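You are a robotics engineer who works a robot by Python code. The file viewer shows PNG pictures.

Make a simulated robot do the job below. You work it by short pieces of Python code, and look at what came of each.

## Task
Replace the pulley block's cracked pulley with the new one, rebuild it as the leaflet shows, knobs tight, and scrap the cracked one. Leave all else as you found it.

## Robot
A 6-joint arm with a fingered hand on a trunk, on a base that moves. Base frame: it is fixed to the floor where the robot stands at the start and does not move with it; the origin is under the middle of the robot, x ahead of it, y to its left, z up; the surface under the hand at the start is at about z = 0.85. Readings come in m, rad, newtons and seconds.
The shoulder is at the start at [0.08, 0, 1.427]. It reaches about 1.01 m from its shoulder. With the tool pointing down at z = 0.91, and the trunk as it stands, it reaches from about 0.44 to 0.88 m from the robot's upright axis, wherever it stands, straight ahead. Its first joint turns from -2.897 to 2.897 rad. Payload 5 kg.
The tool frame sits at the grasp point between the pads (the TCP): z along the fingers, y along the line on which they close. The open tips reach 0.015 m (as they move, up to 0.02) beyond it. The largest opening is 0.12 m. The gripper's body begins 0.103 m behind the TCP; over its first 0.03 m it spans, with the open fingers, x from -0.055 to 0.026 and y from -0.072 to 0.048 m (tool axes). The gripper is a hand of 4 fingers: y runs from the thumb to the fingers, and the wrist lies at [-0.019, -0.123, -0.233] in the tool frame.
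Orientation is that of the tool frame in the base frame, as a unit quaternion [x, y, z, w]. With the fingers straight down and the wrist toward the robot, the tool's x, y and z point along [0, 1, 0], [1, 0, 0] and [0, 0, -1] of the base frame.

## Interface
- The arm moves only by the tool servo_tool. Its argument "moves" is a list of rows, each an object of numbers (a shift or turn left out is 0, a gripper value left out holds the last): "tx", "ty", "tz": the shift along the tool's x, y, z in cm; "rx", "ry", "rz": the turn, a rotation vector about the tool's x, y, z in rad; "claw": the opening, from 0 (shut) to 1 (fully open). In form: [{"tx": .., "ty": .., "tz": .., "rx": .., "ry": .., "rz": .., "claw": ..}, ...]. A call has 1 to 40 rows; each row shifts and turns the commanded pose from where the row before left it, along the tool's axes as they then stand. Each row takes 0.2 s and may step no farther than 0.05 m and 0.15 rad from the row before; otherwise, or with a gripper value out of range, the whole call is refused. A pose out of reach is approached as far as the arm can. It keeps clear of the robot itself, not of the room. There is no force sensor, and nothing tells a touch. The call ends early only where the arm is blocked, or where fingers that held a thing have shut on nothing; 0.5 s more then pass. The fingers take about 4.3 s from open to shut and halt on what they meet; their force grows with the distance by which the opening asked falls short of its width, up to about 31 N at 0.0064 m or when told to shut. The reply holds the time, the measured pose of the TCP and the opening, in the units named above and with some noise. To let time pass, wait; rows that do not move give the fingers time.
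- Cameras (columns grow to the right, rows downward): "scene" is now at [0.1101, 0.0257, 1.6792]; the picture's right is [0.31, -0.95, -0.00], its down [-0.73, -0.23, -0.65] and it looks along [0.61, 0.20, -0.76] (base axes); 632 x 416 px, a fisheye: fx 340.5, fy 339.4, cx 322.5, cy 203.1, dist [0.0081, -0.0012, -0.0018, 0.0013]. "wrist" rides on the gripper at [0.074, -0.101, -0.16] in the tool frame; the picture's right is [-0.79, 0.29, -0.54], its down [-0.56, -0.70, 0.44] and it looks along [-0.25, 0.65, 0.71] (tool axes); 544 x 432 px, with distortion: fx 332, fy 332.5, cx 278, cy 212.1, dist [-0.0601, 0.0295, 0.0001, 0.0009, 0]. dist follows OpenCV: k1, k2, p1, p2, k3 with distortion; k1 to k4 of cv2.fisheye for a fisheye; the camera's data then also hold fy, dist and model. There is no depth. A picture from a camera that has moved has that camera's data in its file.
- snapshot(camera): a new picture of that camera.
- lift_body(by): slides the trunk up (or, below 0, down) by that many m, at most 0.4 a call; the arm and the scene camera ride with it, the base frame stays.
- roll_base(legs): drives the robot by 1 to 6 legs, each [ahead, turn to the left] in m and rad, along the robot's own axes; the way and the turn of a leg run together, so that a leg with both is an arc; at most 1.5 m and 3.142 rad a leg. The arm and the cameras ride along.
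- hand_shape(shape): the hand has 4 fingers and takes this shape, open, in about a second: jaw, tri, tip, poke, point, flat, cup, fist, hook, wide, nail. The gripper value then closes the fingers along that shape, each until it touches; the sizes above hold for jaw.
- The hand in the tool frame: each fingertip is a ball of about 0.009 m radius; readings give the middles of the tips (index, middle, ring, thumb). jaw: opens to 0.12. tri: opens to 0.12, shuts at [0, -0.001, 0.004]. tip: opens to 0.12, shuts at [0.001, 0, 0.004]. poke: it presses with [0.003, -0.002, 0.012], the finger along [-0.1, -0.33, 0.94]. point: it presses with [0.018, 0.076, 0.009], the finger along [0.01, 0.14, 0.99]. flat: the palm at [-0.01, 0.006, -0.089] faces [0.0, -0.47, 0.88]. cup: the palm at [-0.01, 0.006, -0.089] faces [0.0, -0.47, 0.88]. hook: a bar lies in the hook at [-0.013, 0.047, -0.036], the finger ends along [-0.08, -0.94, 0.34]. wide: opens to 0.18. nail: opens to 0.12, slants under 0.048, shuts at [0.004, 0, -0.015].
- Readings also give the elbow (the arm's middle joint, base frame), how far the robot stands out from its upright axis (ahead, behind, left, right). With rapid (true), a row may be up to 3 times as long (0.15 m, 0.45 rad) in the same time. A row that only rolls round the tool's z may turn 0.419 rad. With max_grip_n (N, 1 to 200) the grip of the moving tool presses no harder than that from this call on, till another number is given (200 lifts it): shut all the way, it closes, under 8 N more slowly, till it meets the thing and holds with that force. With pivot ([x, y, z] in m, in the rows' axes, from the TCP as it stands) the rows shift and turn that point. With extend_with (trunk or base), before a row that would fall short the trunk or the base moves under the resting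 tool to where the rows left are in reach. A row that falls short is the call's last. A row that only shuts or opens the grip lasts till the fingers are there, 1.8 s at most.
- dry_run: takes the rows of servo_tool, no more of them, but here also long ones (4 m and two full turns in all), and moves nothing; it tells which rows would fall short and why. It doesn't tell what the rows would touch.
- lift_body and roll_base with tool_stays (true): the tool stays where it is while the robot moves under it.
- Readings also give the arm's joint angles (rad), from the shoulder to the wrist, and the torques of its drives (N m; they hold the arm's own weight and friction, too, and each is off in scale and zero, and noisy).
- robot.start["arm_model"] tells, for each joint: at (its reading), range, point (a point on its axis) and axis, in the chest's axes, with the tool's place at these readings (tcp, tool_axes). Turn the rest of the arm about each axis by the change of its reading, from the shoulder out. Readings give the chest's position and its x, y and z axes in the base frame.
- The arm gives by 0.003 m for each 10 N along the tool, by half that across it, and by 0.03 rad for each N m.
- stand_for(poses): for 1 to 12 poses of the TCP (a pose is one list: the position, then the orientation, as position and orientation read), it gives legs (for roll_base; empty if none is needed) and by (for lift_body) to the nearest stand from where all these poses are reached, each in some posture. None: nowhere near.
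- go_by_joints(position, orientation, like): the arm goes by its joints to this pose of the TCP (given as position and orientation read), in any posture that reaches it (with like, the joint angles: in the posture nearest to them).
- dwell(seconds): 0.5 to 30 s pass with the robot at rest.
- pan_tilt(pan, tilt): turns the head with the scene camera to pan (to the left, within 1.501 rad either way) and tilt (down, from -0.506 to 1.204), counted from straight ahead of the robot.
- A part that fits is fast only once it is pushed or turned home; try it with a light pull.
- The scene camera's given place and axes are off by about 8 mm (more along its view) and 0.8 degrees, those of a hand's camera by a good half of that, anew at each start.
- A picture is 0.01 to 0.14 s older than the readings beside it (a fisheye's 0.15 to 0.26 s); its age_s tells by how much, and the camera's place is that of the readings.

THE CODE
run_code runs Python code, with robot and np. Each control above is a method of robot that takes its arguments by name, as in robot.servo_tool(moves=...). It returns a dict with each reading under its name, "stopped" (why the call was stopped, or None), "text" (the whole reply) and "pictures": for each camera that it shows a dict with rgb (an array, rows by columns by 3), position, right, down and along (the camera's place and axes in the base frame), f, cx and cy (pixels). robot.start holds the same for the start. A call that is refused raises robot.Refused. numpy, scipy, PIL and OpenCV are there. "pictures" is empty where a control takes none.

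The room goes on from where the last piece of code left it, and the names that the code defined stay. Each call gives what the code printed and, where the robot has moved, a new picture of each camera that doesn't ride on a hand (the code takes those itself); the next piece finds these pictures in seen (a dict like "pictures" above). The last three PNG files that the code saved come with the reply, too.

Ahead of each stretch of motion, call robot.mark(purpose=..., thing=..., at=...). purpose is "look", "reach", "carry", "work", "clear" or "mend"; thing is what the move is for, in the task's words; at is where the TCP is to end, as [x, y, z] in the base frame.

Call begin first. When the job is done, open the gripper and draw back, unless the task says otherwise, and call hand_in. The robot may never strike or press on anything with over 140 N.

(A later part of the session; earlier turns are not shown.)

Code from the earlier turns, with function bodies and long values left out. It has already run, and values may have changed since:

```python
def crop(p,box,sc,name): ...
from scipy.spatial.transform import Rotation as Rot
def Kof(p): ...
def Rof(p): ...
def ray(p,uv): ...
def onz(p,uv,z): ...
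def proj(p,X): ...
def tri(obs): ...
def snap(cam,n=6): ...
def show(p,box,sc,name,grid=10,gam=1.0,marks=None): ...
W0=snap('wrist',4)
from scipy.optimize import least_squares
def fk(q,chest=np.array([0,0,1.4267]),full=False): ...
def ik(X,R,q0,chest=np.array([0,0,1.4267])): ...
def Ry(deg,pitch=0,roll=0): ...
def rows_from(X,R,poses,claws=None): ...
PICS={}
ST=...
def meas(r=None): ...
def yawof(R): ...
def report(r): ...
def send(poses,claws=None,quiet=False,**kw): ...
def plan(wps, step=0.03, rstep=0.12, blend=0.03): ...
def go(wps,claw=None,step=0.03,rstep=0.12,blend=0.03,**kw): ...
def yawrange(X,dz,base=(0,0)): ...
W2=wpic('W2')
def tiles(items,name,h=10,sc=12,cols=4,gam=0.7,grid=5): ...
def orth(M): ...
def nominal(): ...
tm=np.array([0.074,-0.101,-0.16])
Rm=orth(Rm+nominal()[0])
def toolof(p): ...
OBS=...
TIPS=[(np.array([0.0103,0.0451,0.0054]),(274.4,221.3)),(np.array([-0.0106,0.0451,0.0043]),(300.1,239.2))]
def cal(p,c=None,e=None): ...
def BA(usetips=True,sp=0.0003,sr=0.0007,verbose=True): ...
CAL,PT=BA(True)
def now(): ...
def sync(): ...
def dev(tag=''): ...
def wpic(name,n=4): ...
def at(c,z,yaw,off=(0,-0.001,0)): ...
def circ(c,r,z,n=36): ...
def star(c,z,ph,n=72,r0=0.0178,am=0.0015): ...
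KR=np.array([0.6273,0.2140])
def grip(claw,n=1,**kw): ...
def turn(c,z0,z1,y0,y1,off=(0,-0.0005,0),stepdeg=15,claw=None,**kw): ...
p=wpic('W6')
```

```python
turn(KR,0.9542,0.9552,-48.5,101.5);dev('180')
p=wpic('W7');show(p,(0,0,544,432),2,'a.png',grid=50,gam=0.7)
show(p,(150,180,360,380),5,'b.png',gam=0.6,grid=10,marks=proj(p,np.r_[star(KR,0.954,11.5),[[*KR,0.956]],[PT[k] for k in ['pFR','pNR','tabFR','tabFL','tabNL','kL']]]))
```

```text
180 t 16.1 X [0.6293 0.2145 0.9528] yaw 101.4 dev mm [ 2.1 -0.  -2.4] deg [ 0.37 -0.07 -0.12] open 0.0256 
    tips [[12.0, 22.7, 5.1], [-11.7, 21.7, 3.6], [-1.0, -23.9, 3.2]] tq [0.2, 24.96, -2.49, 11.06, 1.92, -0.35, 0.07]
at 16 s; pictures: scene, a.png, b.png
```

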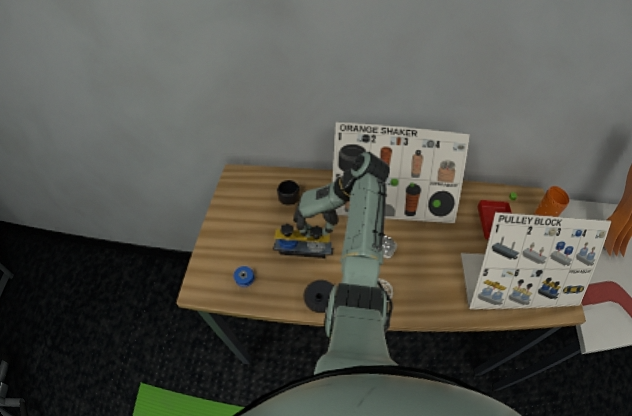

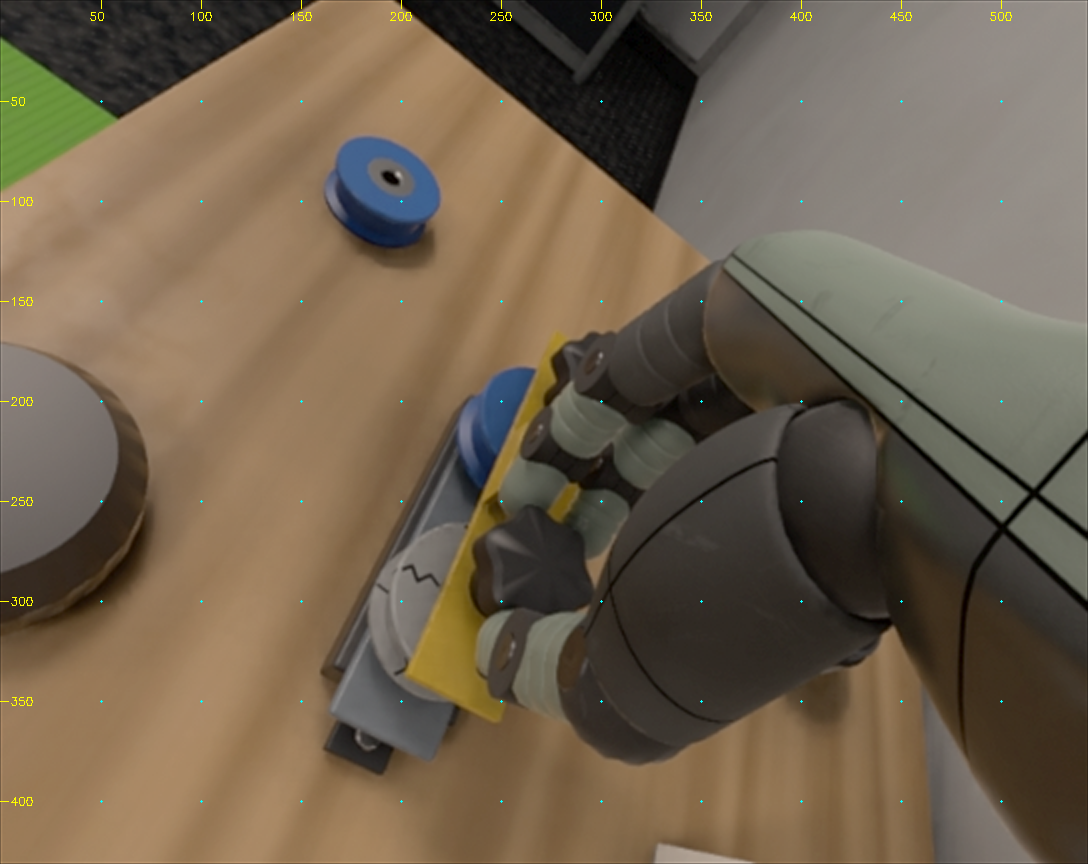

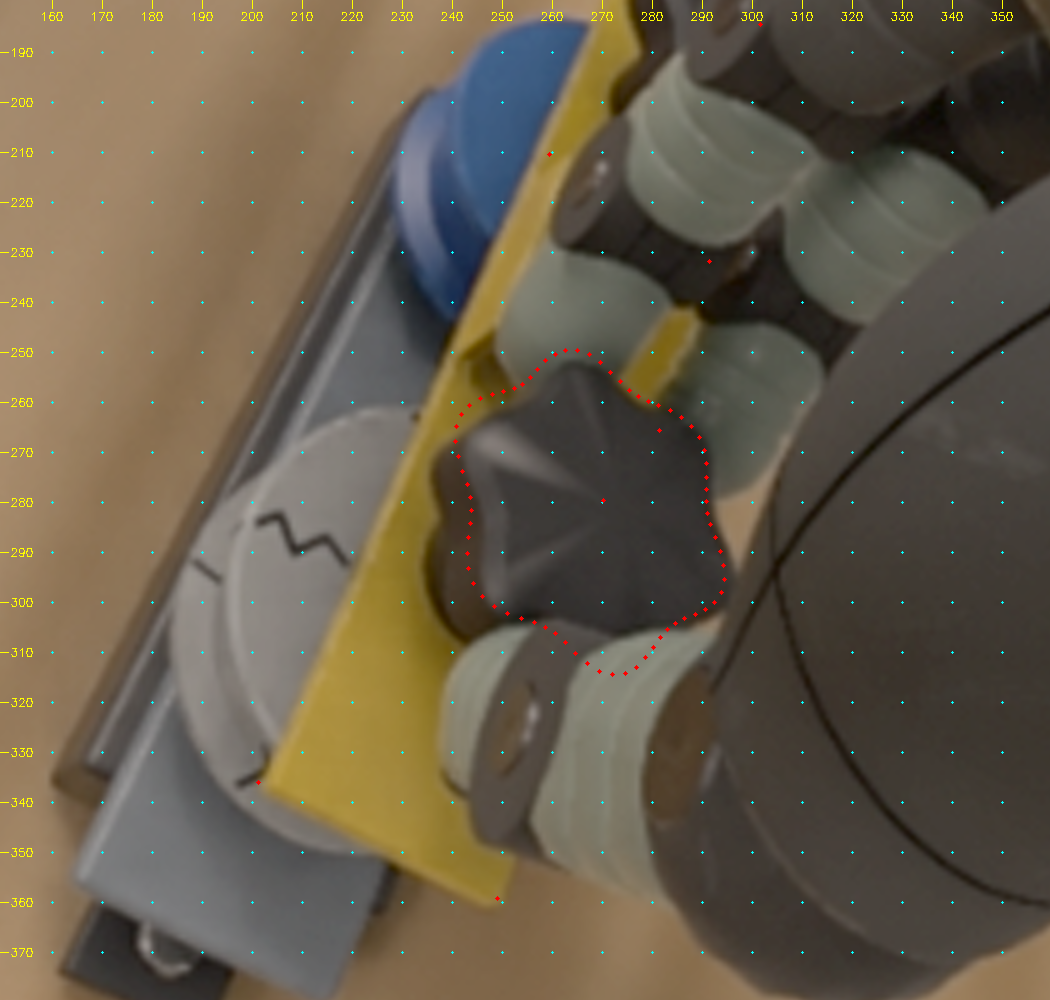

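```python
grip(0.38);dev('open')
p7=wpic('W8');show(p7,(150,150,330,400),4,'a.png',gam=0.6,grid=10,marks=proj(p7,np.r_[star(KR,0.954,11.5),[[*KR,0.956]],[PT[k] for k in ['pFR','pNR','cr1','cr2','cr3']]]))
KR=np.array([0.6277,0.2140])
turn(KR,0.9552,0.9555,101.5,-78.5,stepdeg=20);dev('back')
p=wpic('W9');show(p,(190,210,340,350),7,'b.png',gam=0.6,marks=proj(p,np.r_[star(KR,0.954,11.5),[[*KR,0.956]],[PT[k] for k in ['pFR','cr4','cr5','tabFR']]]))
it=[]
for k,ns in [('W8',['pFR','pNR','cr1','cr2']),('W4',['pFR','lBL','st','l2']),('W9',['pFR','lBL','st','l2']),('W6',['tabFR','lBL','l2','kL'])]:
    for n in ns: it.append((PICS[k],proj(cal(PICS[k]),PT[n])));print(k,n,it[-1][1].round(1))
tiles(it,'c.png')
```

```text
open t 17.8 X [0.629  0.2143 0.9533] yaw 101.4 dev mm [ 1.8 -0.2 -1.9] deg [ 0.43 -0.05 -0.09] open 0.0472 
    tips [[11.0, 32.2, 4.7], [-11.4, 32.3, 4.4], [-1.5, -32.5, 3.1]] tq [1.35, 24.73, -2.68, 11.18, 1.27, 0.08, -0.04] 
back t 20.7 X [0.628  0.2135 0.9562] yaw -78.8 dev mm [ 0.2 -0.   0.7] deg [ 0.06 -0.11 -0.31] open 0.0469 
    tips [[11.0, 32.2, 4.7], [-11.4, 32.3, 4.4], [-0.1, -33.1, 2.5]] tq [1.8, 24.95, -2.61, 10.39, -1.34, -0.24, -0.06] 
W8 pFR [249.  359.5]
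W8 pNR [201.5 336.4]
W8 cr1 [212.9 286.8]
W8 cr2 [206.8 289.1]
W4 pFR [247.  236.5]
W4 lBL [ 67.5 190.1]
W4 st [309.9  61.2]
W4 l2 [142.5 107.3]
W9 pFR [245.2 240.5]
W9 lBL [ 65.5 196.2]
W9 st [306.   61.7]
W9 l2 [139.2 111.5]
W6 tabFR [214.8 293.6]
W6 lBL [150.5 163.8]
W6 l2 [237.4 133.3]
W6 kL [145.4 381.1]
at 21 s; pictures: scene, a.png, b.png, c.png
```

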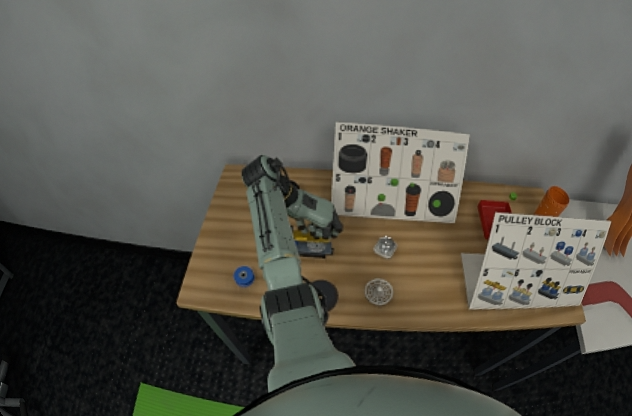

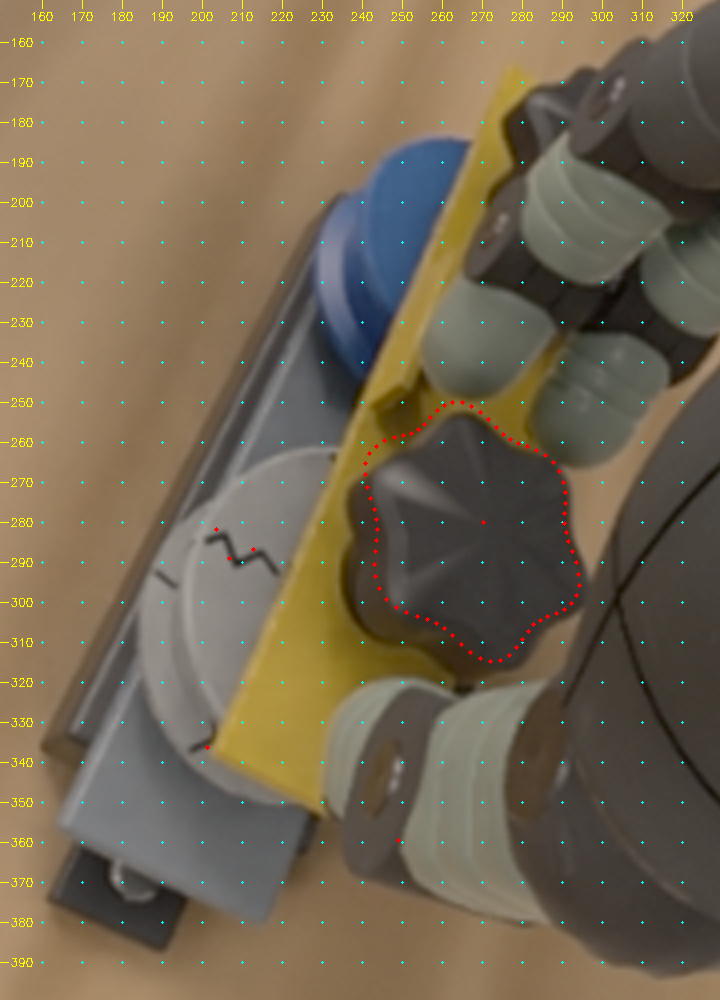

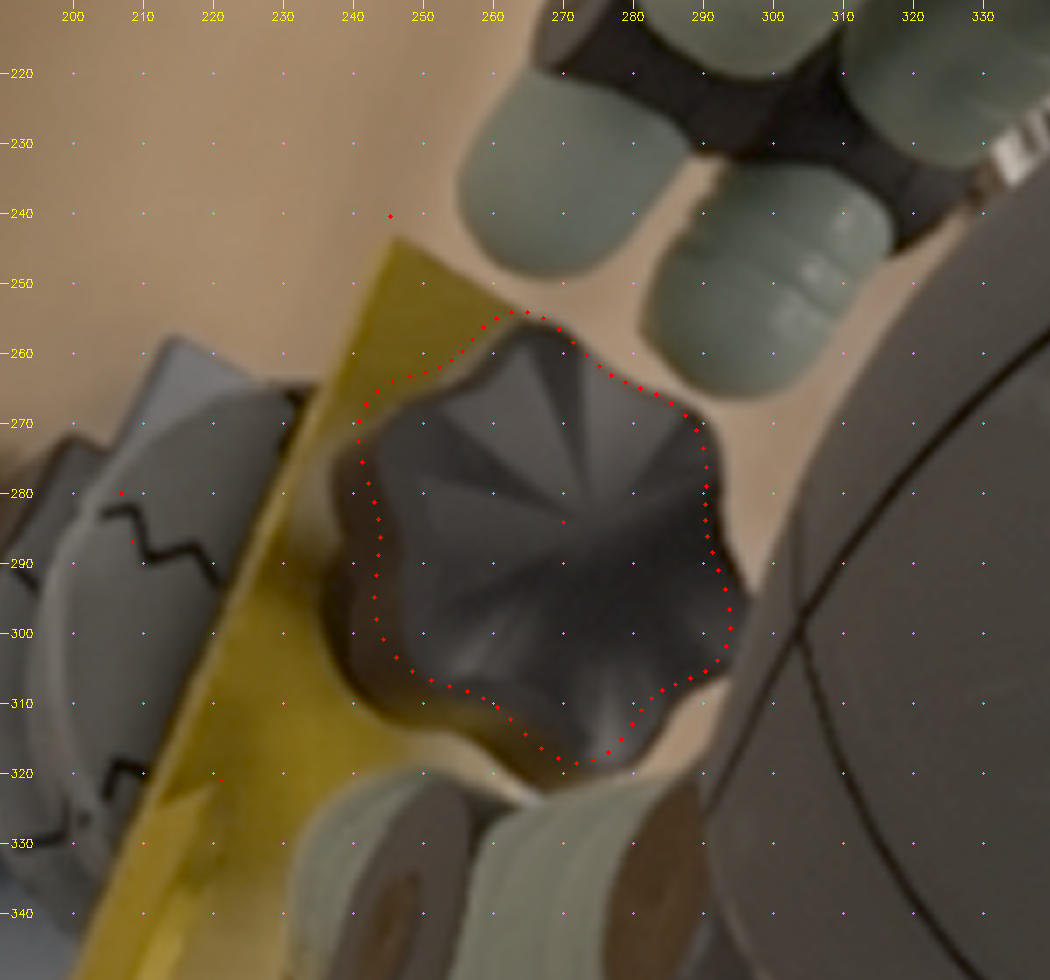

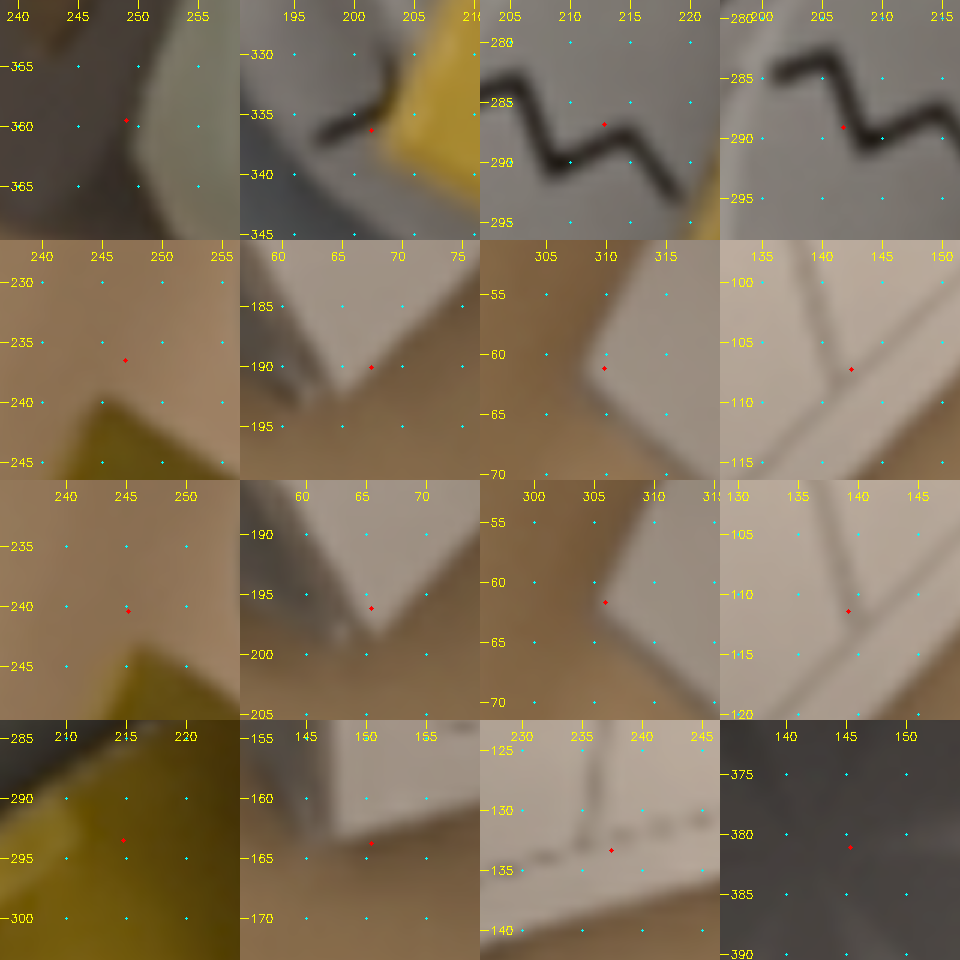

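```python
def add(k,**kw):
    for n,uv in kw.items(): OBS.setdefault(n,{})[k]=uv
add('W8',pNR=(202.5,338.5),cr1=(214.7,287.7),cr2=(208.6,290.5),cr3=(205.5,283.2))
add('W7',pNR=(202.5,337.8),pFR=(248.5,361.3),cr1=(214.7,287.2),cr2=(208.6,290),cr3=(205.3,282.8))
add('W4',pFR=(245.2,239.2),lBL=(65,192.8),st=(308,61.5),l2=(141.2,109.1),kR=(271.3,281.5),cr4=(206.8,278.2),cr5=(209,285.4))
add('W9',pFR=(246,242.7),lBL=(66,198.7),st=(305.6,62.3),l2=(139.9,113.1),cr4=(208.4,282.2),cr5=(210.8,289.5))
add('W6',lBL=(147.4,163.2),l2=(235.3,132.8),kL=(141.8,381),tabFR=(211.5,293),tabFL=(163.3,324.8),tabNL=(194.3,374.3))
CAL,PT=BA(True,0.001,0.003)
robot.mark(purpose='work',thing='unscrew the knob over the cracked pulley',at=[0.628,0.214,0.958])
grip(0.0,max_grip_n=20);dev('closed')
turn(KR,0.9555,0.9575,-78.5,101.5);dev('180')
send([at(KR,0.9595,101.5,(0,-0.0005,0)),at(KR,0.961,101.5,(0,-0.0005,0))],quiet=True);dev('pull')
p=wpic('W10');show(p,(150,180,360,380),5,'b.png',gam=0.6,grid=10,marks=proj(p,np.r_[star(KR,0.954,11.5),[[*KR,0.956]],[PT[k] for k in ['pFR','pNR','cr1','cr2','cr3']]]))
```

```text
cal [-4.5259  6.5916  0.6223  7.6028 -6.9412 -3.0298] sd [0.9758 1.0847 0.946  3.4416 3.0226 4.1236] rms 0.4588535622882055 tips [ 0.6908  1.139  -0.4523 -0.8801]
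W0 [-0.33  0.06 -0.1  -0.03  0.63  0.29]
W1 [ 0.28 -1.22 -0.27 -0.47 -0.91 -1.94]
W2 [ 0.2   0.85 -0.11  0.27 -0.43 -0.06]
W3 [-0.39  0.51 -0.1   1.34  0.88  3.85]
W4 [ 0.46 -0.61  0.06 -0.35 -0.59 -1.56]
W6 [-1.08 -0.93  0.27 -1.15  1.   -0.76]
W7 [-0.31  0.2   0.64 -0.5  -0.16  1.23]
W8 [-0.21  0.51  0.08 -0.21  0.07  0.25]
W9 [ 1.59  0.44 -0.45  0.69 -0.56 -0.21]
lBL [0.7708 0.2169 0.8557] [0.9 0.8 1.8]
lBR [ 0.8642 -0.1912  0.8565] [2.2 2.5 2.9]
lTR [ 1.013  -0.1598  1.1151] [4.2 2.5 2. ]
st [ 0.7517 -0.222   0.8534] [1.9 4.1 3.4]
l1 [0.7761 0.2085 0.8621] [1.  0.8 1.9]
l2 [0.7993 0.1114 0.8617] [0.9 1.  1.6]
kR [0.6283 0.2145 0.9566] [0.5 0.5 1. ]
kL [0.609  0.2958 0.9574] [0.7 0.7 1.6]
pFR [0.6518 0.1829 0.9261] [0.4 0.5 1.1]
pNR [0.6209 0.1757 0.9253] [0.5 0.5 1.2]
tabFR [0.6351 0.2427 0.937 ] [0.5 0.5 1.2]
tabFL [0.6281 0.2735 0.9364] [0.6 0.7 1.6]
tabNL [0.5997 0.2668 0.9362] [0.6 0.7 1.6]
cr1 [0.6108 0.2111 0.9112] [0.5 0.5 1.2]
cr2 [0.6085 0.2064 0.9119] [0.5 0.5 1.2]
cr3 [0.604  0.209  0.9113] [0.5 0.5 1.2]
cr4 [0.653  0.2168 0.9111] [0.5 0.7 1.5]
cr5 [0.6489 0.2197 0.9115] [0.5 0.7 1.5]
closed t 22.4 X [0.628  0.2133 0.9562] yaw -78.6 dev mm [ 0.2 -0.2  0.7] deg [-0.01  0.05 -0.07] open 0.0286 
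    tips [[12.1, 20.8, 4.8], [-11.3, 22.3, 4.4], [-0.4, -25.9, 3.2]] tq [1.05, 25.13, -2.41, 10.48, -1.36, -0.25, -0.01] 
180 t 25.5 X [0.6281 0.2164 0.957 ] yaw 101.5 dev mm [ 0.5  2.  -0.5] deg [ 0.22  0.03 -0.  ] open 0.0273 
    tips [[10.8, 21.7, 5.1], [-11.7, 21.2, 4.8], [0.3, -24.8, 2.5]] tq [2.65, 26.86, -2.66, 11.9, 0.8, 0.83, -0.24] 
pull t 26.0 X [0.6278 0.2164 0.9575] yaw 101.6 dev mm [ 0.2  1.9 -3.5] deg [ 0.23 -0.    0.12] open 0.0266 
    tips [[10.8, 21.7, 5.1], [-11.7, 21.2, 4.8], [0.3, -24.8, 2.5]] tq [2.89, 28.56, -2.57, 13.11, 1.39, 0.73, -0.23]
at 26 s; pictures: scene, b.png
```

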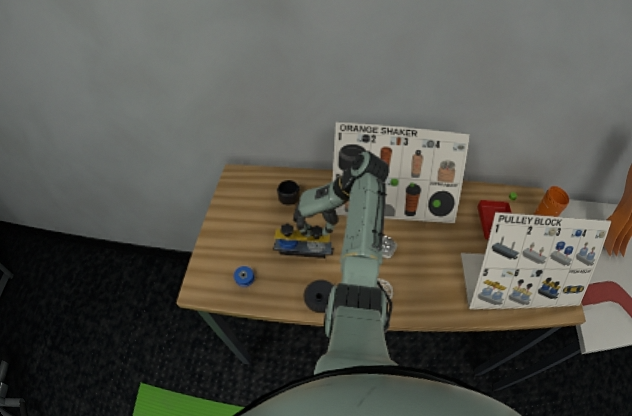

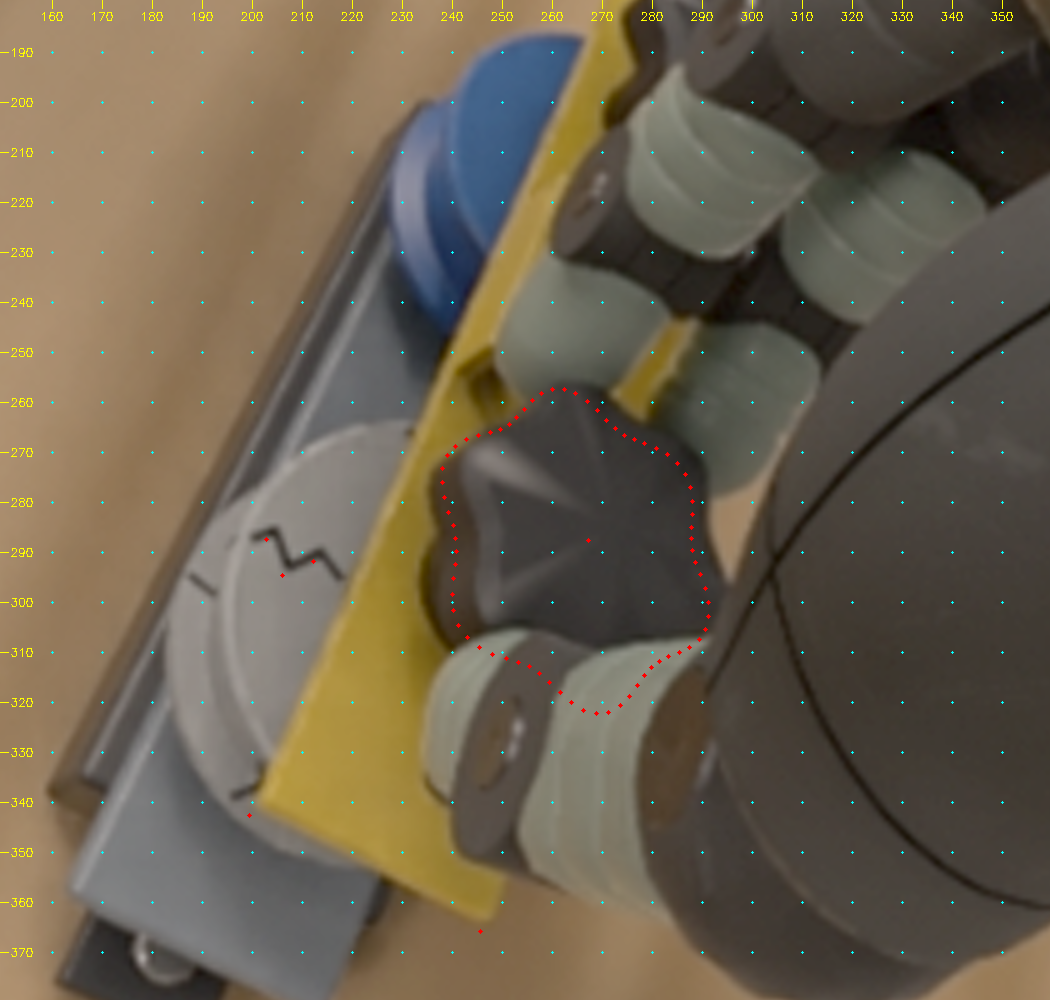

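```python
KR=np.array([0.6283,0.2148]);OFF=(0,-0.0007,0)
def stroke(c,z0,rise,pull,y0,y1,stepdeg=16,off=OFF):
    n=int(np.ceil(abs(y1-y0)/stepdeg));w=np.r_[0.5,np.ones(n-1),0.5];s=np.cumsum(w)/w.sum()
    ps=[at(c,z0+rise*t+pull*np.clip((t-0.7)/0.3,0,1),y0+(y1-y0)*t,off) for t in s]
    return send(ps,quiet=True)
def regrip(c,z,y0,y1,f=20):
    grip(0.38)
    turn(c,ST['X'][2],z,y0,y1,off=OFF,stepdeg=20)
    grip(0.0,max_grip_n=f);return dev('closed')
regrip(KR,0.956,101.5,-78.5)
stroke(KR,0.956,0.0015,0.004,-78.5,101.5);dev('end')
p=wpic('W11');show(p,(150,180,360,380),5,'b.png',gam=0.6,grid=10,marks=proj(p,np.r_[star(KR,0.954,11.5),[[*KR,0.956]],[PT[k] for k in ['pFR','pNR','cr1','cr2','cr3']]]))
```

```text
closed t 32.1 X [0.63   0.2143 0.9548] yaw -78.4 dev mm [ 1.6  0.2 -1.2] deg [-0.03  0.06  0.07] open 0.0276 
    tips [[10.2, 20.7, 5.0], [-12.1, 22.9, 5.0], [-0.4, -25.6, 3.5]] tq [1.78, 24.62, -2.51, 10.82, -1.5, -0.21, -0.03] 
end t 35.2 X [0.6283 0.2165 0.9562] yaw 101.6 dev mm [ 0.1  1.  -5.3] deg [ 0.04 -0.25  0.09] open 0.0277 
    tips [[11.2, 22.7, 5.1], [-12.0, 22.5, 5.4], [2.3, -26.0, 2.6]] tq [1.65, 31.97, -2.39, 14.36, 2.27, 1.19, -0.21]
at 35 s; pictures: scene, b.png
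```

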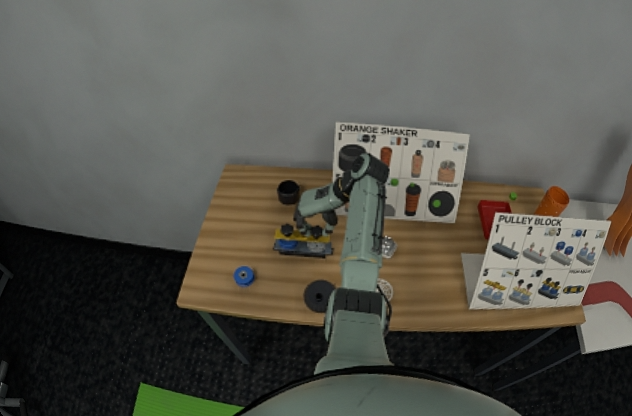

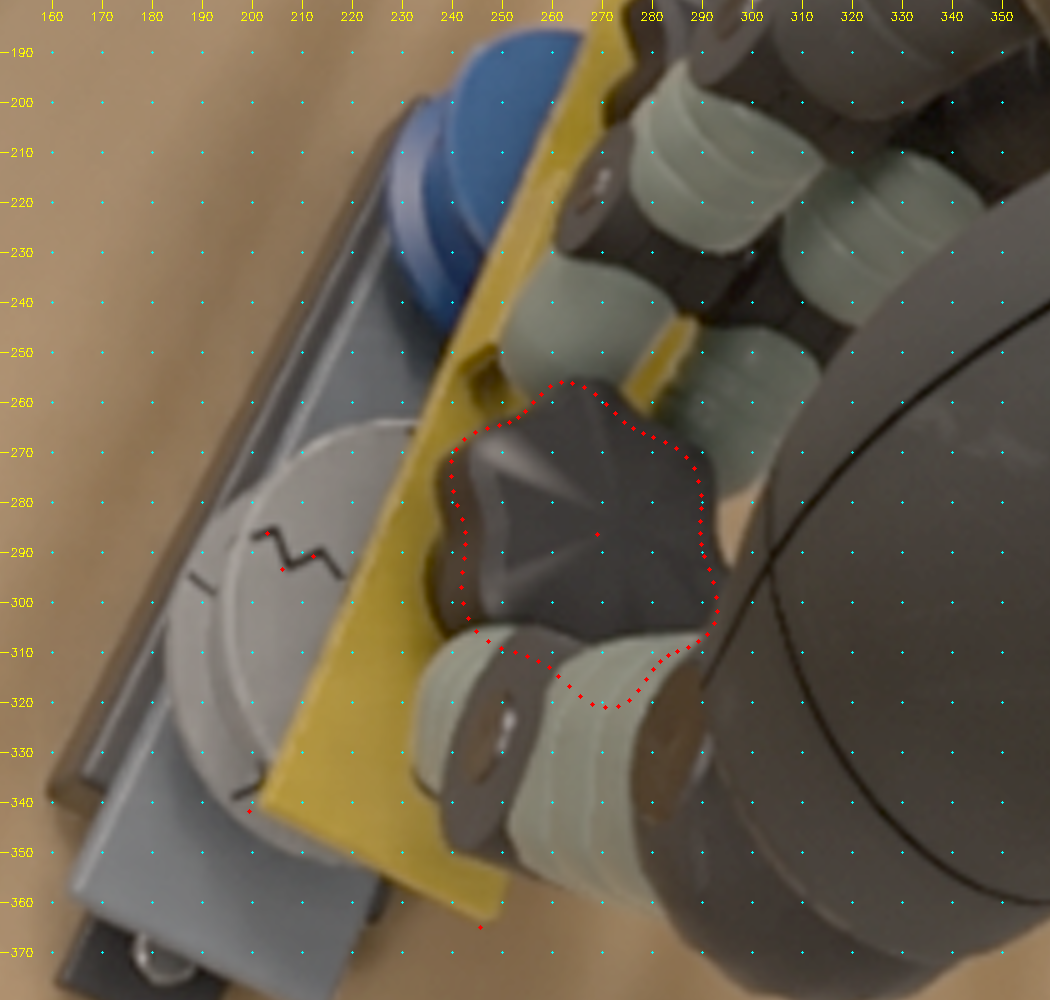

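```python
z=0.957;nst=3
for i in range(2):
    X0,_=regrip(KR,z,101.5,-78.5)
    r=stroke(KR,z,0.001,0.0035,-78.5,101.5);X1,_=dev('end');nst+=1
    print('strokes',nst,'rise',X1[2]-X0[2])
    p=wpic('Ws%d'%nst)
    if r['stopped'] or (X1[2]-ST['X'][2]>-0.002 and r['joint torques'][1]<27): break
    z+=0.001
show(p,(150,180,360,380),5,'b.png',gam=0.6,grid=10,marks=proj(p,np.r_[star(KR,0.954,11.5),[[*KR,0.956]],[PT[k] for k in ['pFR','pNR','cr1','cr2','cr3']]]))
```

```text
closed t 41.3 X [0.63   0.2149 0.9552] yaw -78.5 dev mm [ 1.6  0.8 -1.8] deg [-0.02  0.   -0.01] open 0.0284 
    tips [[10.3, 20.4, 4.5], [-11.6, 22.7, 5.3], [-0.5, -24.9, 2.7]] tq [1.15, 25.95, -2.58, 11.01, -1.47, -0.15, -0.06] 
end t 44.4 X [0.6275 0.2161 0.9574] yaw 101.7 dev mm [-0.7  0.6 -4.1] deg [ 0.26 -0.28  0.24] open 0.0268 
    tips [[10.3, 20.4, 4.5], [-11.7, 22.0, 5.0], [2.0, -25.1, 2.7]] tq [2.02, 31.77, -2.58, 15.29, 2.23, 1.95, -0.27] 
strokes 4 rise 0.002234640555595524
closed t 50.6 X [0.6301 0.2156 0.957 ] yaw -78.5 dev mm [ 1.6  1.5 -1. ] deg [-0.04  0.19  0.04] open 0.0292 
    tips [[11.2, 22.2, 4.6], [-11.8, 23.9, 3.6], [0.6, -23.4, 3.5]] tq [2.01, 24.08, -2.44, 11.05, -1.71, -0.53, -0.06] 
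end t 53.7 X [0.6266 0.2155 0.9589] yaw 101.6 dev mm [-1.6  0.  -3.6] deg [ 0.14 -0.14  0.13] open 0.027 
    tips [[11.2, 22.2, 4.6], [-10.9, 22.6, 3.9], [1.6, -24.8, 4.0]] tq [1.22, 33.13, -2.6, 14.9, 2.5, 2.34, -0.38] 
strokes 5 rise 0.0019377351465728054
at 54 s; pictures: scene, b.png
```

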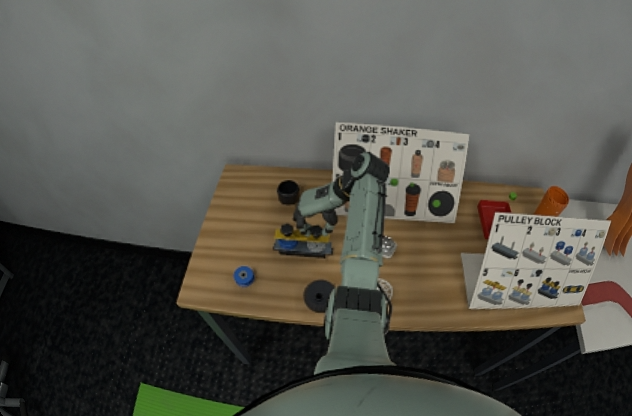

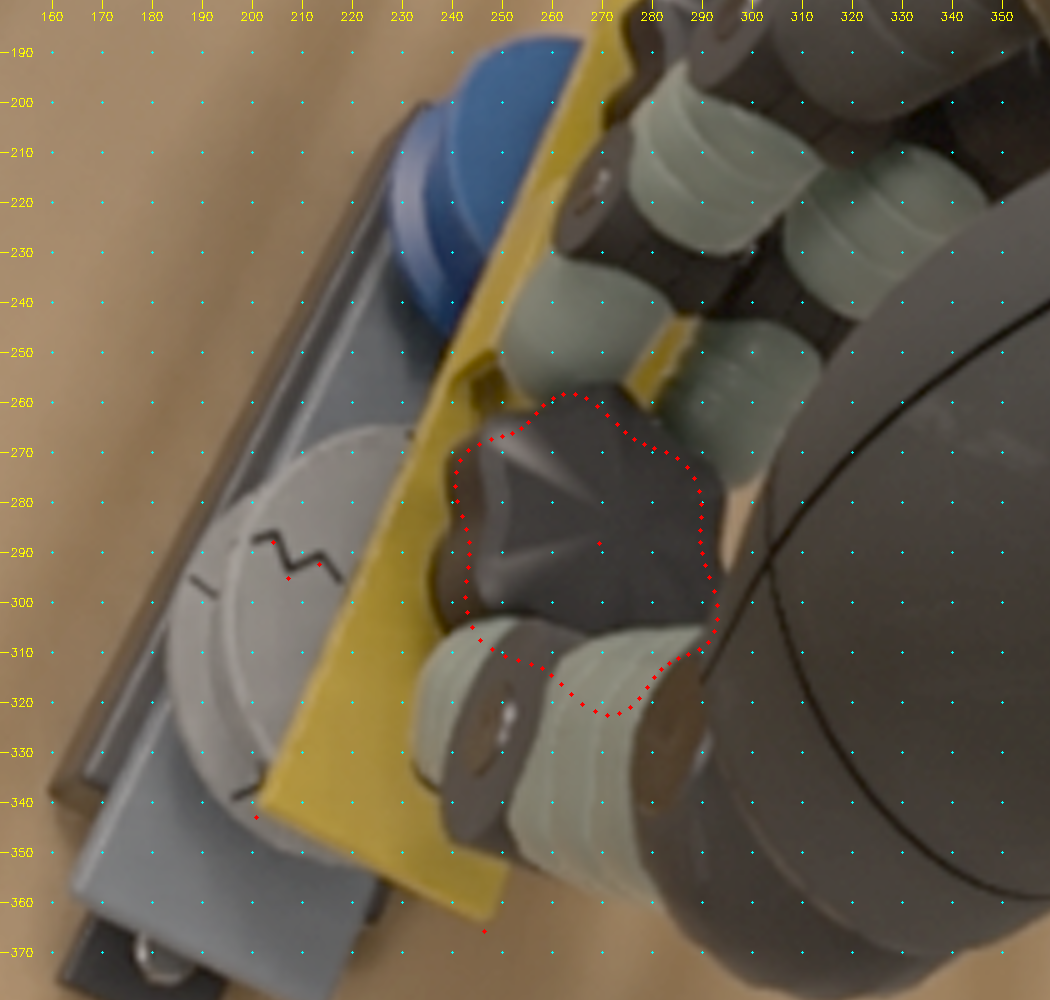

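```python
z=0.9575;ycur=101.5
for i in range(2):
    y0=-84 if i==0 else -79
    X0,_=regrip(KR,z,ycur,y0)
    r=stroke(KR,z,0.0007,0.003,y0,102);X1,_=dev('end');nst+=1;ycur=102
    print('strokes',nst,'rise',X1[2]-X0[2])
    p=wpic('Ws%d'%nst)
    if r['stopped'] or (X1[2]-ST['X'][2]>-0.002 and r['joint torques'][1]<27): break
    z+=0.0007
show(p,(150,180,360,380),5,'b.png',gam=0.6,grid=10,marks=proj(p,np.r_[star(KR,0.954,11.5),[[*KR,0.956]],[PT[k] for k in ['pFR','pNR','cr1','cr2','cr3']]]))
```

```text
closed t 59.8 X [0.6309 0.2151 0.9577] yaw -83.8 dev mm [2.5 1.  0.2] deg [-0.2   0.24  0.22] open 0.028 
    tips [[11.0, 21.7, 5.5], [-11.4, 24.2, 4.9], [0.0, -25.3, 2.8]] tq [1.24, 25.11, -2.46, 10.57, -1.29, -0.47, -0.09] 
end t 63.0 X [0.6271 0.2155 0.9585] yaw 102.3 dev mm [-1.1  0.  -2.7] deg [ 0.09 -0.15  0.31] open 0.0273 
    tips [[12.0, 21.0, 5.2], [-11.7, 23.1, 4.3], [2.2, -24.1, 3.7]] tq [0.41, 33.29, -2.68, 14.24, 2.64, 2.65, -0.43] 
strokes 6 rise 0.0007773193799469613
closed t 68.9 X [0.631  0.2163 0.9578] yaw -78.8 dev mm [ 2.6  2.2 -0.4] deg [-0.19 -0.06  0.25] open 0.0286 
    tips [[11.8, 21.7, 5.6], [-11.6, 23.8, 4.0], [0.5, -23.3, 3.1]] tq [0.91, 25.42, -2.56, 11.03, -1.21, -0.41, -0.1] 
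end t 72.0 X [0.6269 0.2157 0.9584] yaw 101.9 dev mm [-1.3  0.2 -3.5] deg [ 0.35 -0.04 -0.1 ] open 0.0278 
    tips [[11.3, 20.1, 4.2], [-11.4, 21.6, 3.3], [2.1, -25.1, 3.5]] tq [-0.02, 34.08, -2.57, 14.73, 2.72, 2.69, -0.36] 
strokes 7 rise 0.0006163254085017611
at 72 s; pictures: scene, b.png
```

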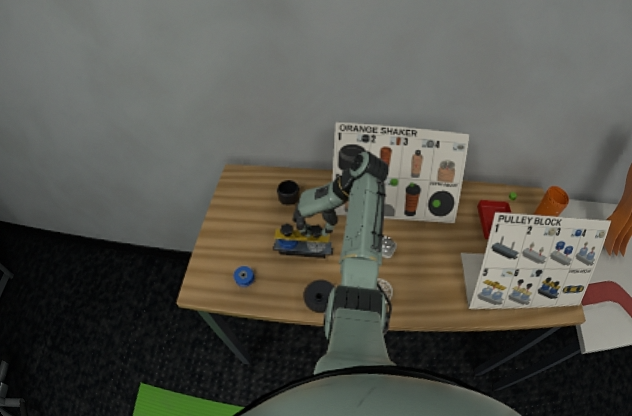

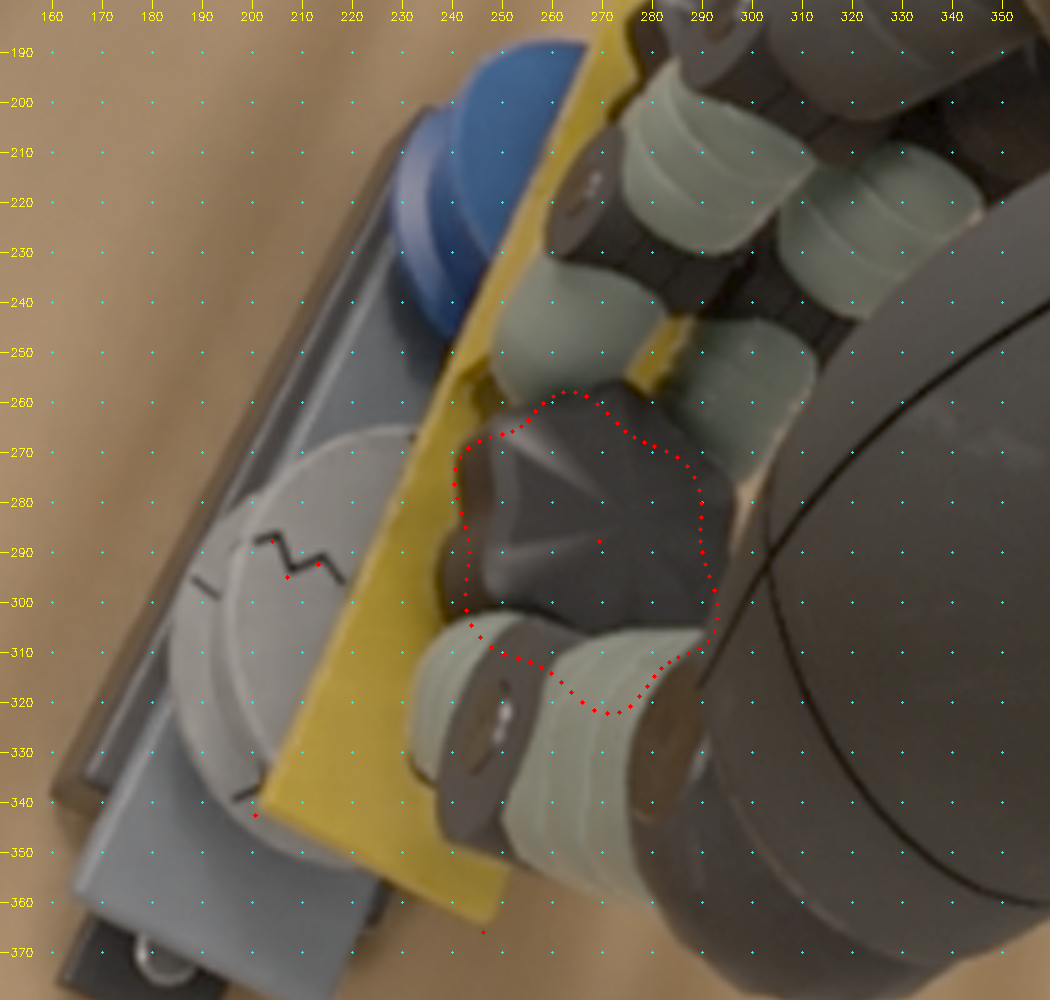

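```python
def cmdpose():
    r=robot.dry_run(moves=[dict(tz=0.0)]);T=np.array(r['fingertips at the last pose, as now bent (base frame)'])
    return (T-np.array(ST['last']['fingertips'])@ST['R'].T).mean(0)
print('dry',(cmdpose()-ST['X'])*1000)
grip(0.38);X,R=dev('open');print('dry',(cmdpose()-ST['X'])*1000)
p=wpic('Wo7')
show(p,(210,230,320,340),9,'b.png',gam=0.6,grid=10,marks=proj(p,np.r_[star(KR,0.959,0),[[*KR,0.961]],[PT[k] for k in ['pFR','pNR','cr1','cr2','cr3']]]))
```

```text
dry [2.6774 2.5013 0.1   ]
open t 73.7 X [0.6311 0.2183 0.9626] yaw 102.1 dev mm [2.9 2.9 0.7] deg [ 0.33 -0.12  0.06] open 0.0464 
    tips [[11.7, 31.6, 5.1], [-11.1, 31.1, 5.7], [-0.7, -34.5, 2.5]] tq [1.43, 24.64, -2.56, 10.87, 1.25, 0.03, 0.0] 
dry [3.0862 2.8115 0.225 ]
at 74 s; pictures: scene, b.png
```

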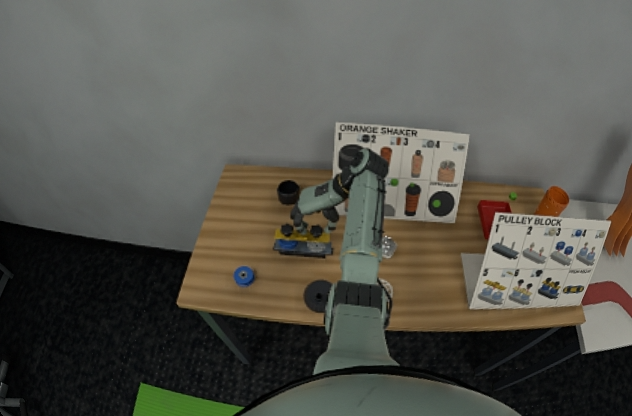

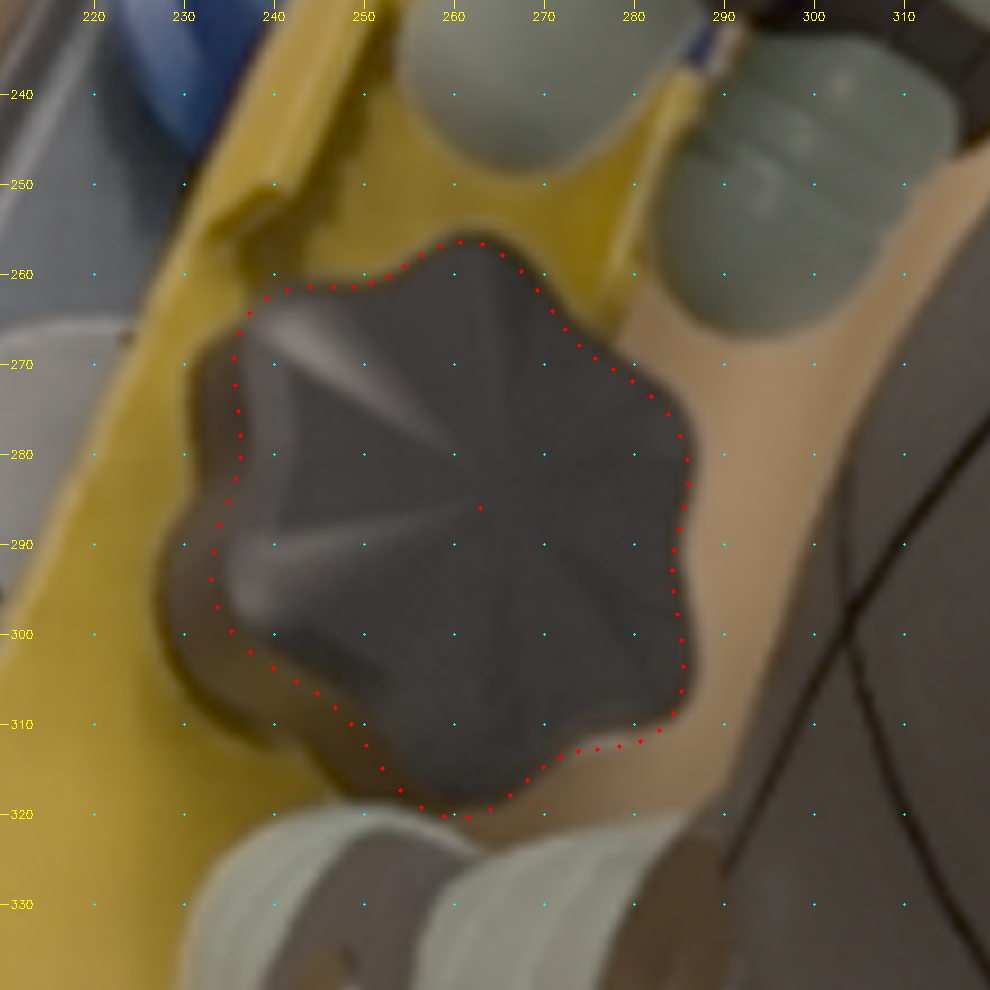

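```python
import time
def drytips(row):
    r=robot.dry_run(moves=[row]);k=[k for k in r if k.startswith('fingertips')]
    return np.array(r[k[0]]) if k else print(r['text'])
t0=time.time()
T0=drytips(dict(tz=0.0));Tz=drytips(dict(tz=-50.0));Ty=drytips(dict(ty=50.0));print(time.time()-t0)
print((Tz-T0).mean(0),(Ty-T0).mean(0),ST['R'][:,1]*.5)
def sync(rot=False,v=False):
    T0=drytips(dict(tz=0.0));R=ST['R']
    if rot:
        z=-(drytips(dict(tz=-50.0))-T0).mean(0)*2;y=(drytips(dict(ty=50.0))-T0).mean(0)*2
        R=orth(np.c_[np.cross(y,z),y,z])
    X=(T0-np.array(ST['last']['fingertips'])@R.T).mean(0)
    d=(X-ST['X'])*1000;a=np.degrees(Rot.from_matrix(R@ST['R'].T).as_rotvec())
    if v or np.linalg.norm(d)>0.6 or np.linalg.norm(a)>.15: print('  sync',d.round(1),a.round(2))
    ST['X'],ST['R']=X,R
```

```text
0.47254467010498047
[ 0.0005 -0.001   0.5   ] [-0.1035  0.489   0.0015] [-0.104   0.4891  0.    ]
at 74 s; pictures: scene
```

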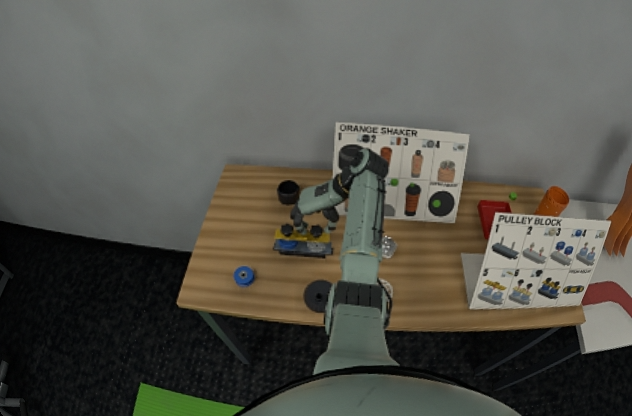

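```python
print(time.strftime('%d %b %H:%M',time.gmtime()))
sync(True,True)
def regrip(c,z,y0,y1,f=20,opened=False):
    if not opened: grip(0.38);sync()
    n=int(np.ceil(abs(y1-y0)/20));w=np.r_[0.5,np.ones(n-1),0.5];s=np.cumsum(w)/w.sum()
    send([at(c,z,y0+(y1-y0)*t,OFF) for t in s],quiet=True);sync()
    grip(0.0,max_grip_n=f);sync();return dev('closed')
z=0.9585
X0,_=regrip(KR,z,102,-90,opened=True)
r=stroke(KR,z,0.0007,0.003,-90,100);sync();X1,_=dev('end');nst+=1;ycur=100
p=wpic('Ws%d'%nst)
show(p,(150,180,360,380),5,'b.png',gam=0.6,grid=10,marks=proj(p,np.r_[star(KR,0.959,10),[[*KR,0.961]],[PT[k] for k in ['pFR','pNR','cr1','cr2','cr3']]]))
```

```text
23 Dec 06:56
  sync [3.1 2.8 0.2] [ 0.14  0.06 -0.05]
Traceback (most recent call last):
  File "code23", line 10, in <module>
    X0,_=regrip(KR,z,102,-90,opened=True)
         ~~~~~~^^^^^^^^^^^^^^^^^^^^^^^^^^
  File "code23", line 7, in regrip
    send([at(c,z,y0+(y1-y0)*t,OFF) for t in s],quiet=True);sync()
    ~~~~^^^^^^^^^^^^^^^^^^^^^^^^^^^^^^^^^^^^^^^^^^^^^^^^^^
  File "code5", line 14, in send
    r=robot.servo_tool(moves=rows[i:i+40],**kw)
Refused: row 1 steps farther than a row can; nothing moved
at 74 s; pictures: scene
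```

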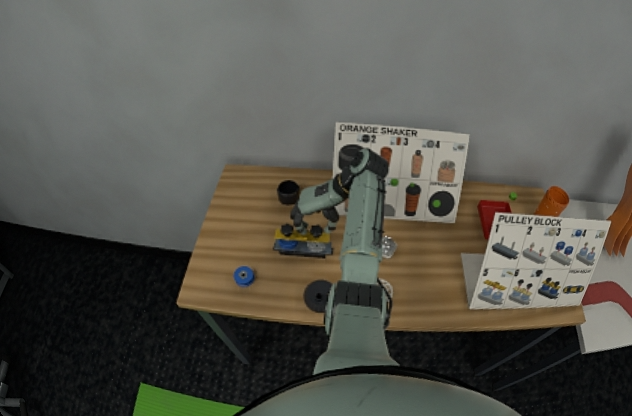

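```python
def yaws(y0,y1,stepdeg):
    D=abs(y1-y0);sg=np.sign(y1-y0)
    if D<=16: 
        n=max(1,int(np.ceil(D/min(8,stepdeg))));return y0+sg*np.linspace(0,D,n+1)[1:]
    e=min(7.5,stepdeg/2);n=int(np.ceil((D-2*e)/stepdeg))
    return y0+sg*np.r_[np.linspace(e,D-e,n+1),D]
def regrip(c,z,y0,y1,f=20,opened=False):
    if not opened: grip(0.38);sync()
    send([at(c,z,y,OFF) for y in yaws(y0,y1,21)],quiet=True);sync()
    grip(0.0,max_grip_n=f);sync();return dev('closed')
def stroke(c,z0,rise,pull,y0,y1,stepdeg=16,off=None):
    ys=yaws(y0,y1,stepdeg);s=(ys-y0)/(y1-y0)
    ps=[at(c,z0+rise*t+pull*np.clip((t-0.6)/0.4,0,1),y,OFF if off is None else off) for t,y in zip(s,ys)]
    r=send(ps,quiet=True);sync();return r
X0,_=regrip(KR,z,102,-90,opened=True)
r=stroke(KR,z,0.0007,0.003,-90,100);X1,_=dev('end');nst+=1;ycur=100
p=wpic('Ws%d'%nst)
show(p,(150,180,360,380),5,'b.png',gam=0.6,grid=10,marks=proj(p,np.r_[star(KR,0.959,10),[[*KR,0.961]],[PT[k] for k in ['pFR','pNR','cr1','cr2','cr3']]]))
```

```text
sync [-0.2 -0.2  0.6] [0. 0. 0.]
closed t 78.4 X [0.6281 0.2129 0.9589] yaw -90.1 dev mm [ 0.1 -1.1  0.2] deg [-0.16  0.04 -0.13] open 0.0281 
    tips [[11.0, 21.1, 4.6], [-11.1, 20.8, 4.0], [-0.3, -26.2, 2.4]] tq [1.3, 26.28, -2.35, 10.41, -1.27, -0.52, -0.02] 
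end t 81.5 X [0.6289 0.2165 0.9604] yaw 100.0 dev mm [ 0.4  1.  -1.4] deg [ 0.1  -0.31 -0.02] open 0.0271 
    tips [[11.8, 21.7, 4.6], [-11.3, 21.7, 4.6], [0.7, -26.5, 2.8]] tq [2.65, 27.6, -2.51, 12.97, 1.24, -0.14, -0.07]
at 81 s; pictures: scene, b.png
```

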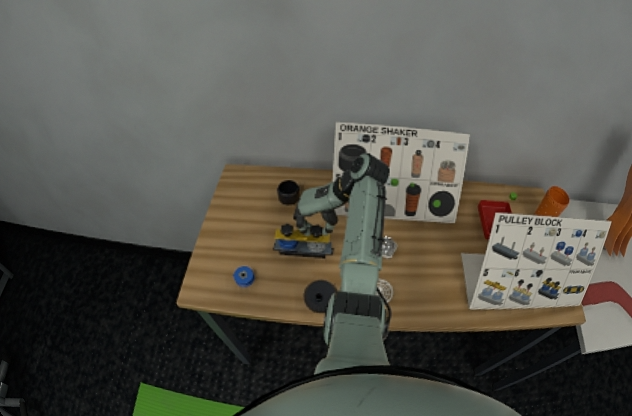

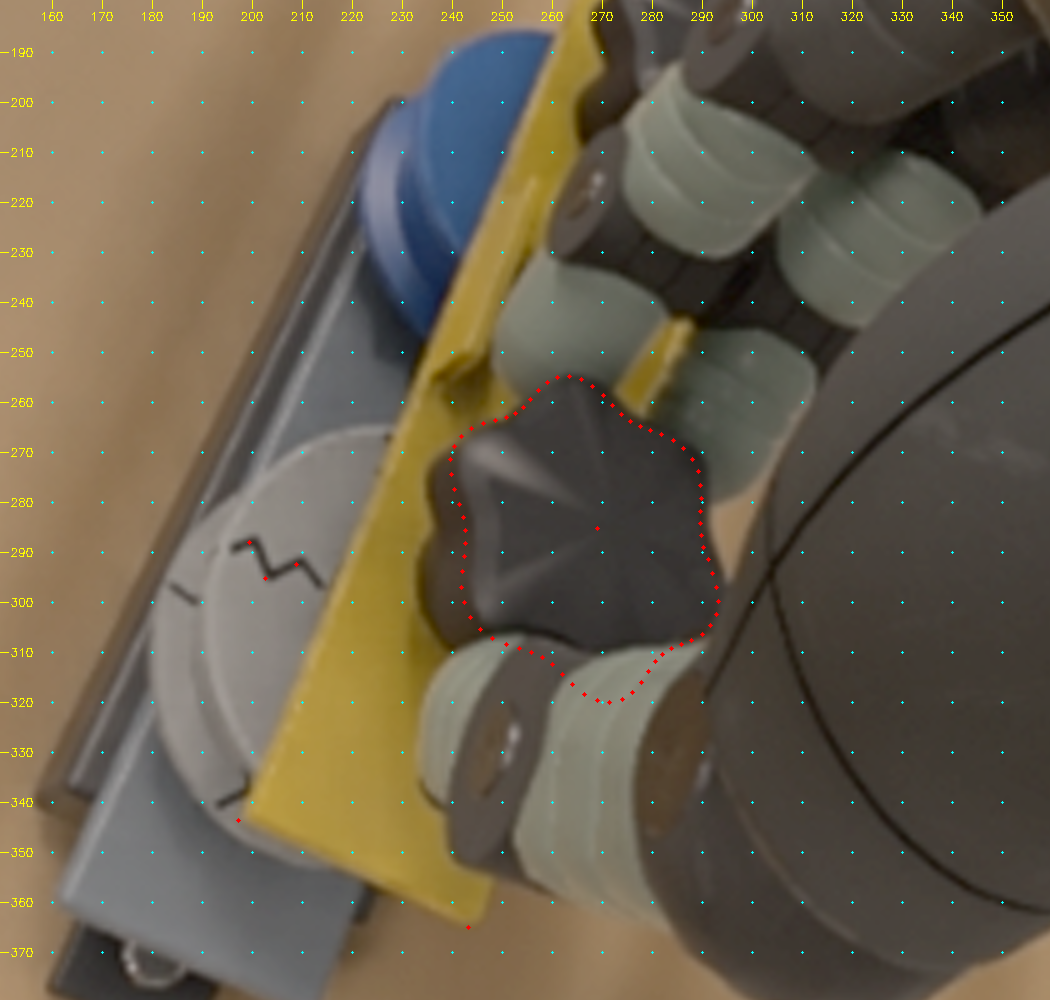

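```python
def up(d,n=2):
    X=ST['X'].copy();r=send([(X+np.array([0,0,d*(i+1)/n]),ST['R']) for i in range(n)],quiet=True);sync();return r
up(0.003);dev('pull')
p=wpic('Wp8')
show(p,(150,180,360,380),5,'b.png',gam=0.6,grid=10,marks=proj(p,np.r_[star(KR,0.959,10),[[*KR,0.961]],[PT[k] for k in ['pFR','pNR','cr1','cr2','cr3']]]))
```

```text
pull t 82.0 X [0.6288 0.2163 0.9589] yaw 99.9 dev mm [ 0.2  0.8 -5.9] deg [ 0.08 -0.02 -0.06] open 0.0268 
    tips [[11.8, 21.7, 4.6], [-11.3, 21.7, 4.6], [0.7, -26.5, 2.8]] tq [3.02, 30.53, -2.59, 14.68, 1.82, 0.0, 0.05]
at 82 s; pictures: scene, b.png
```

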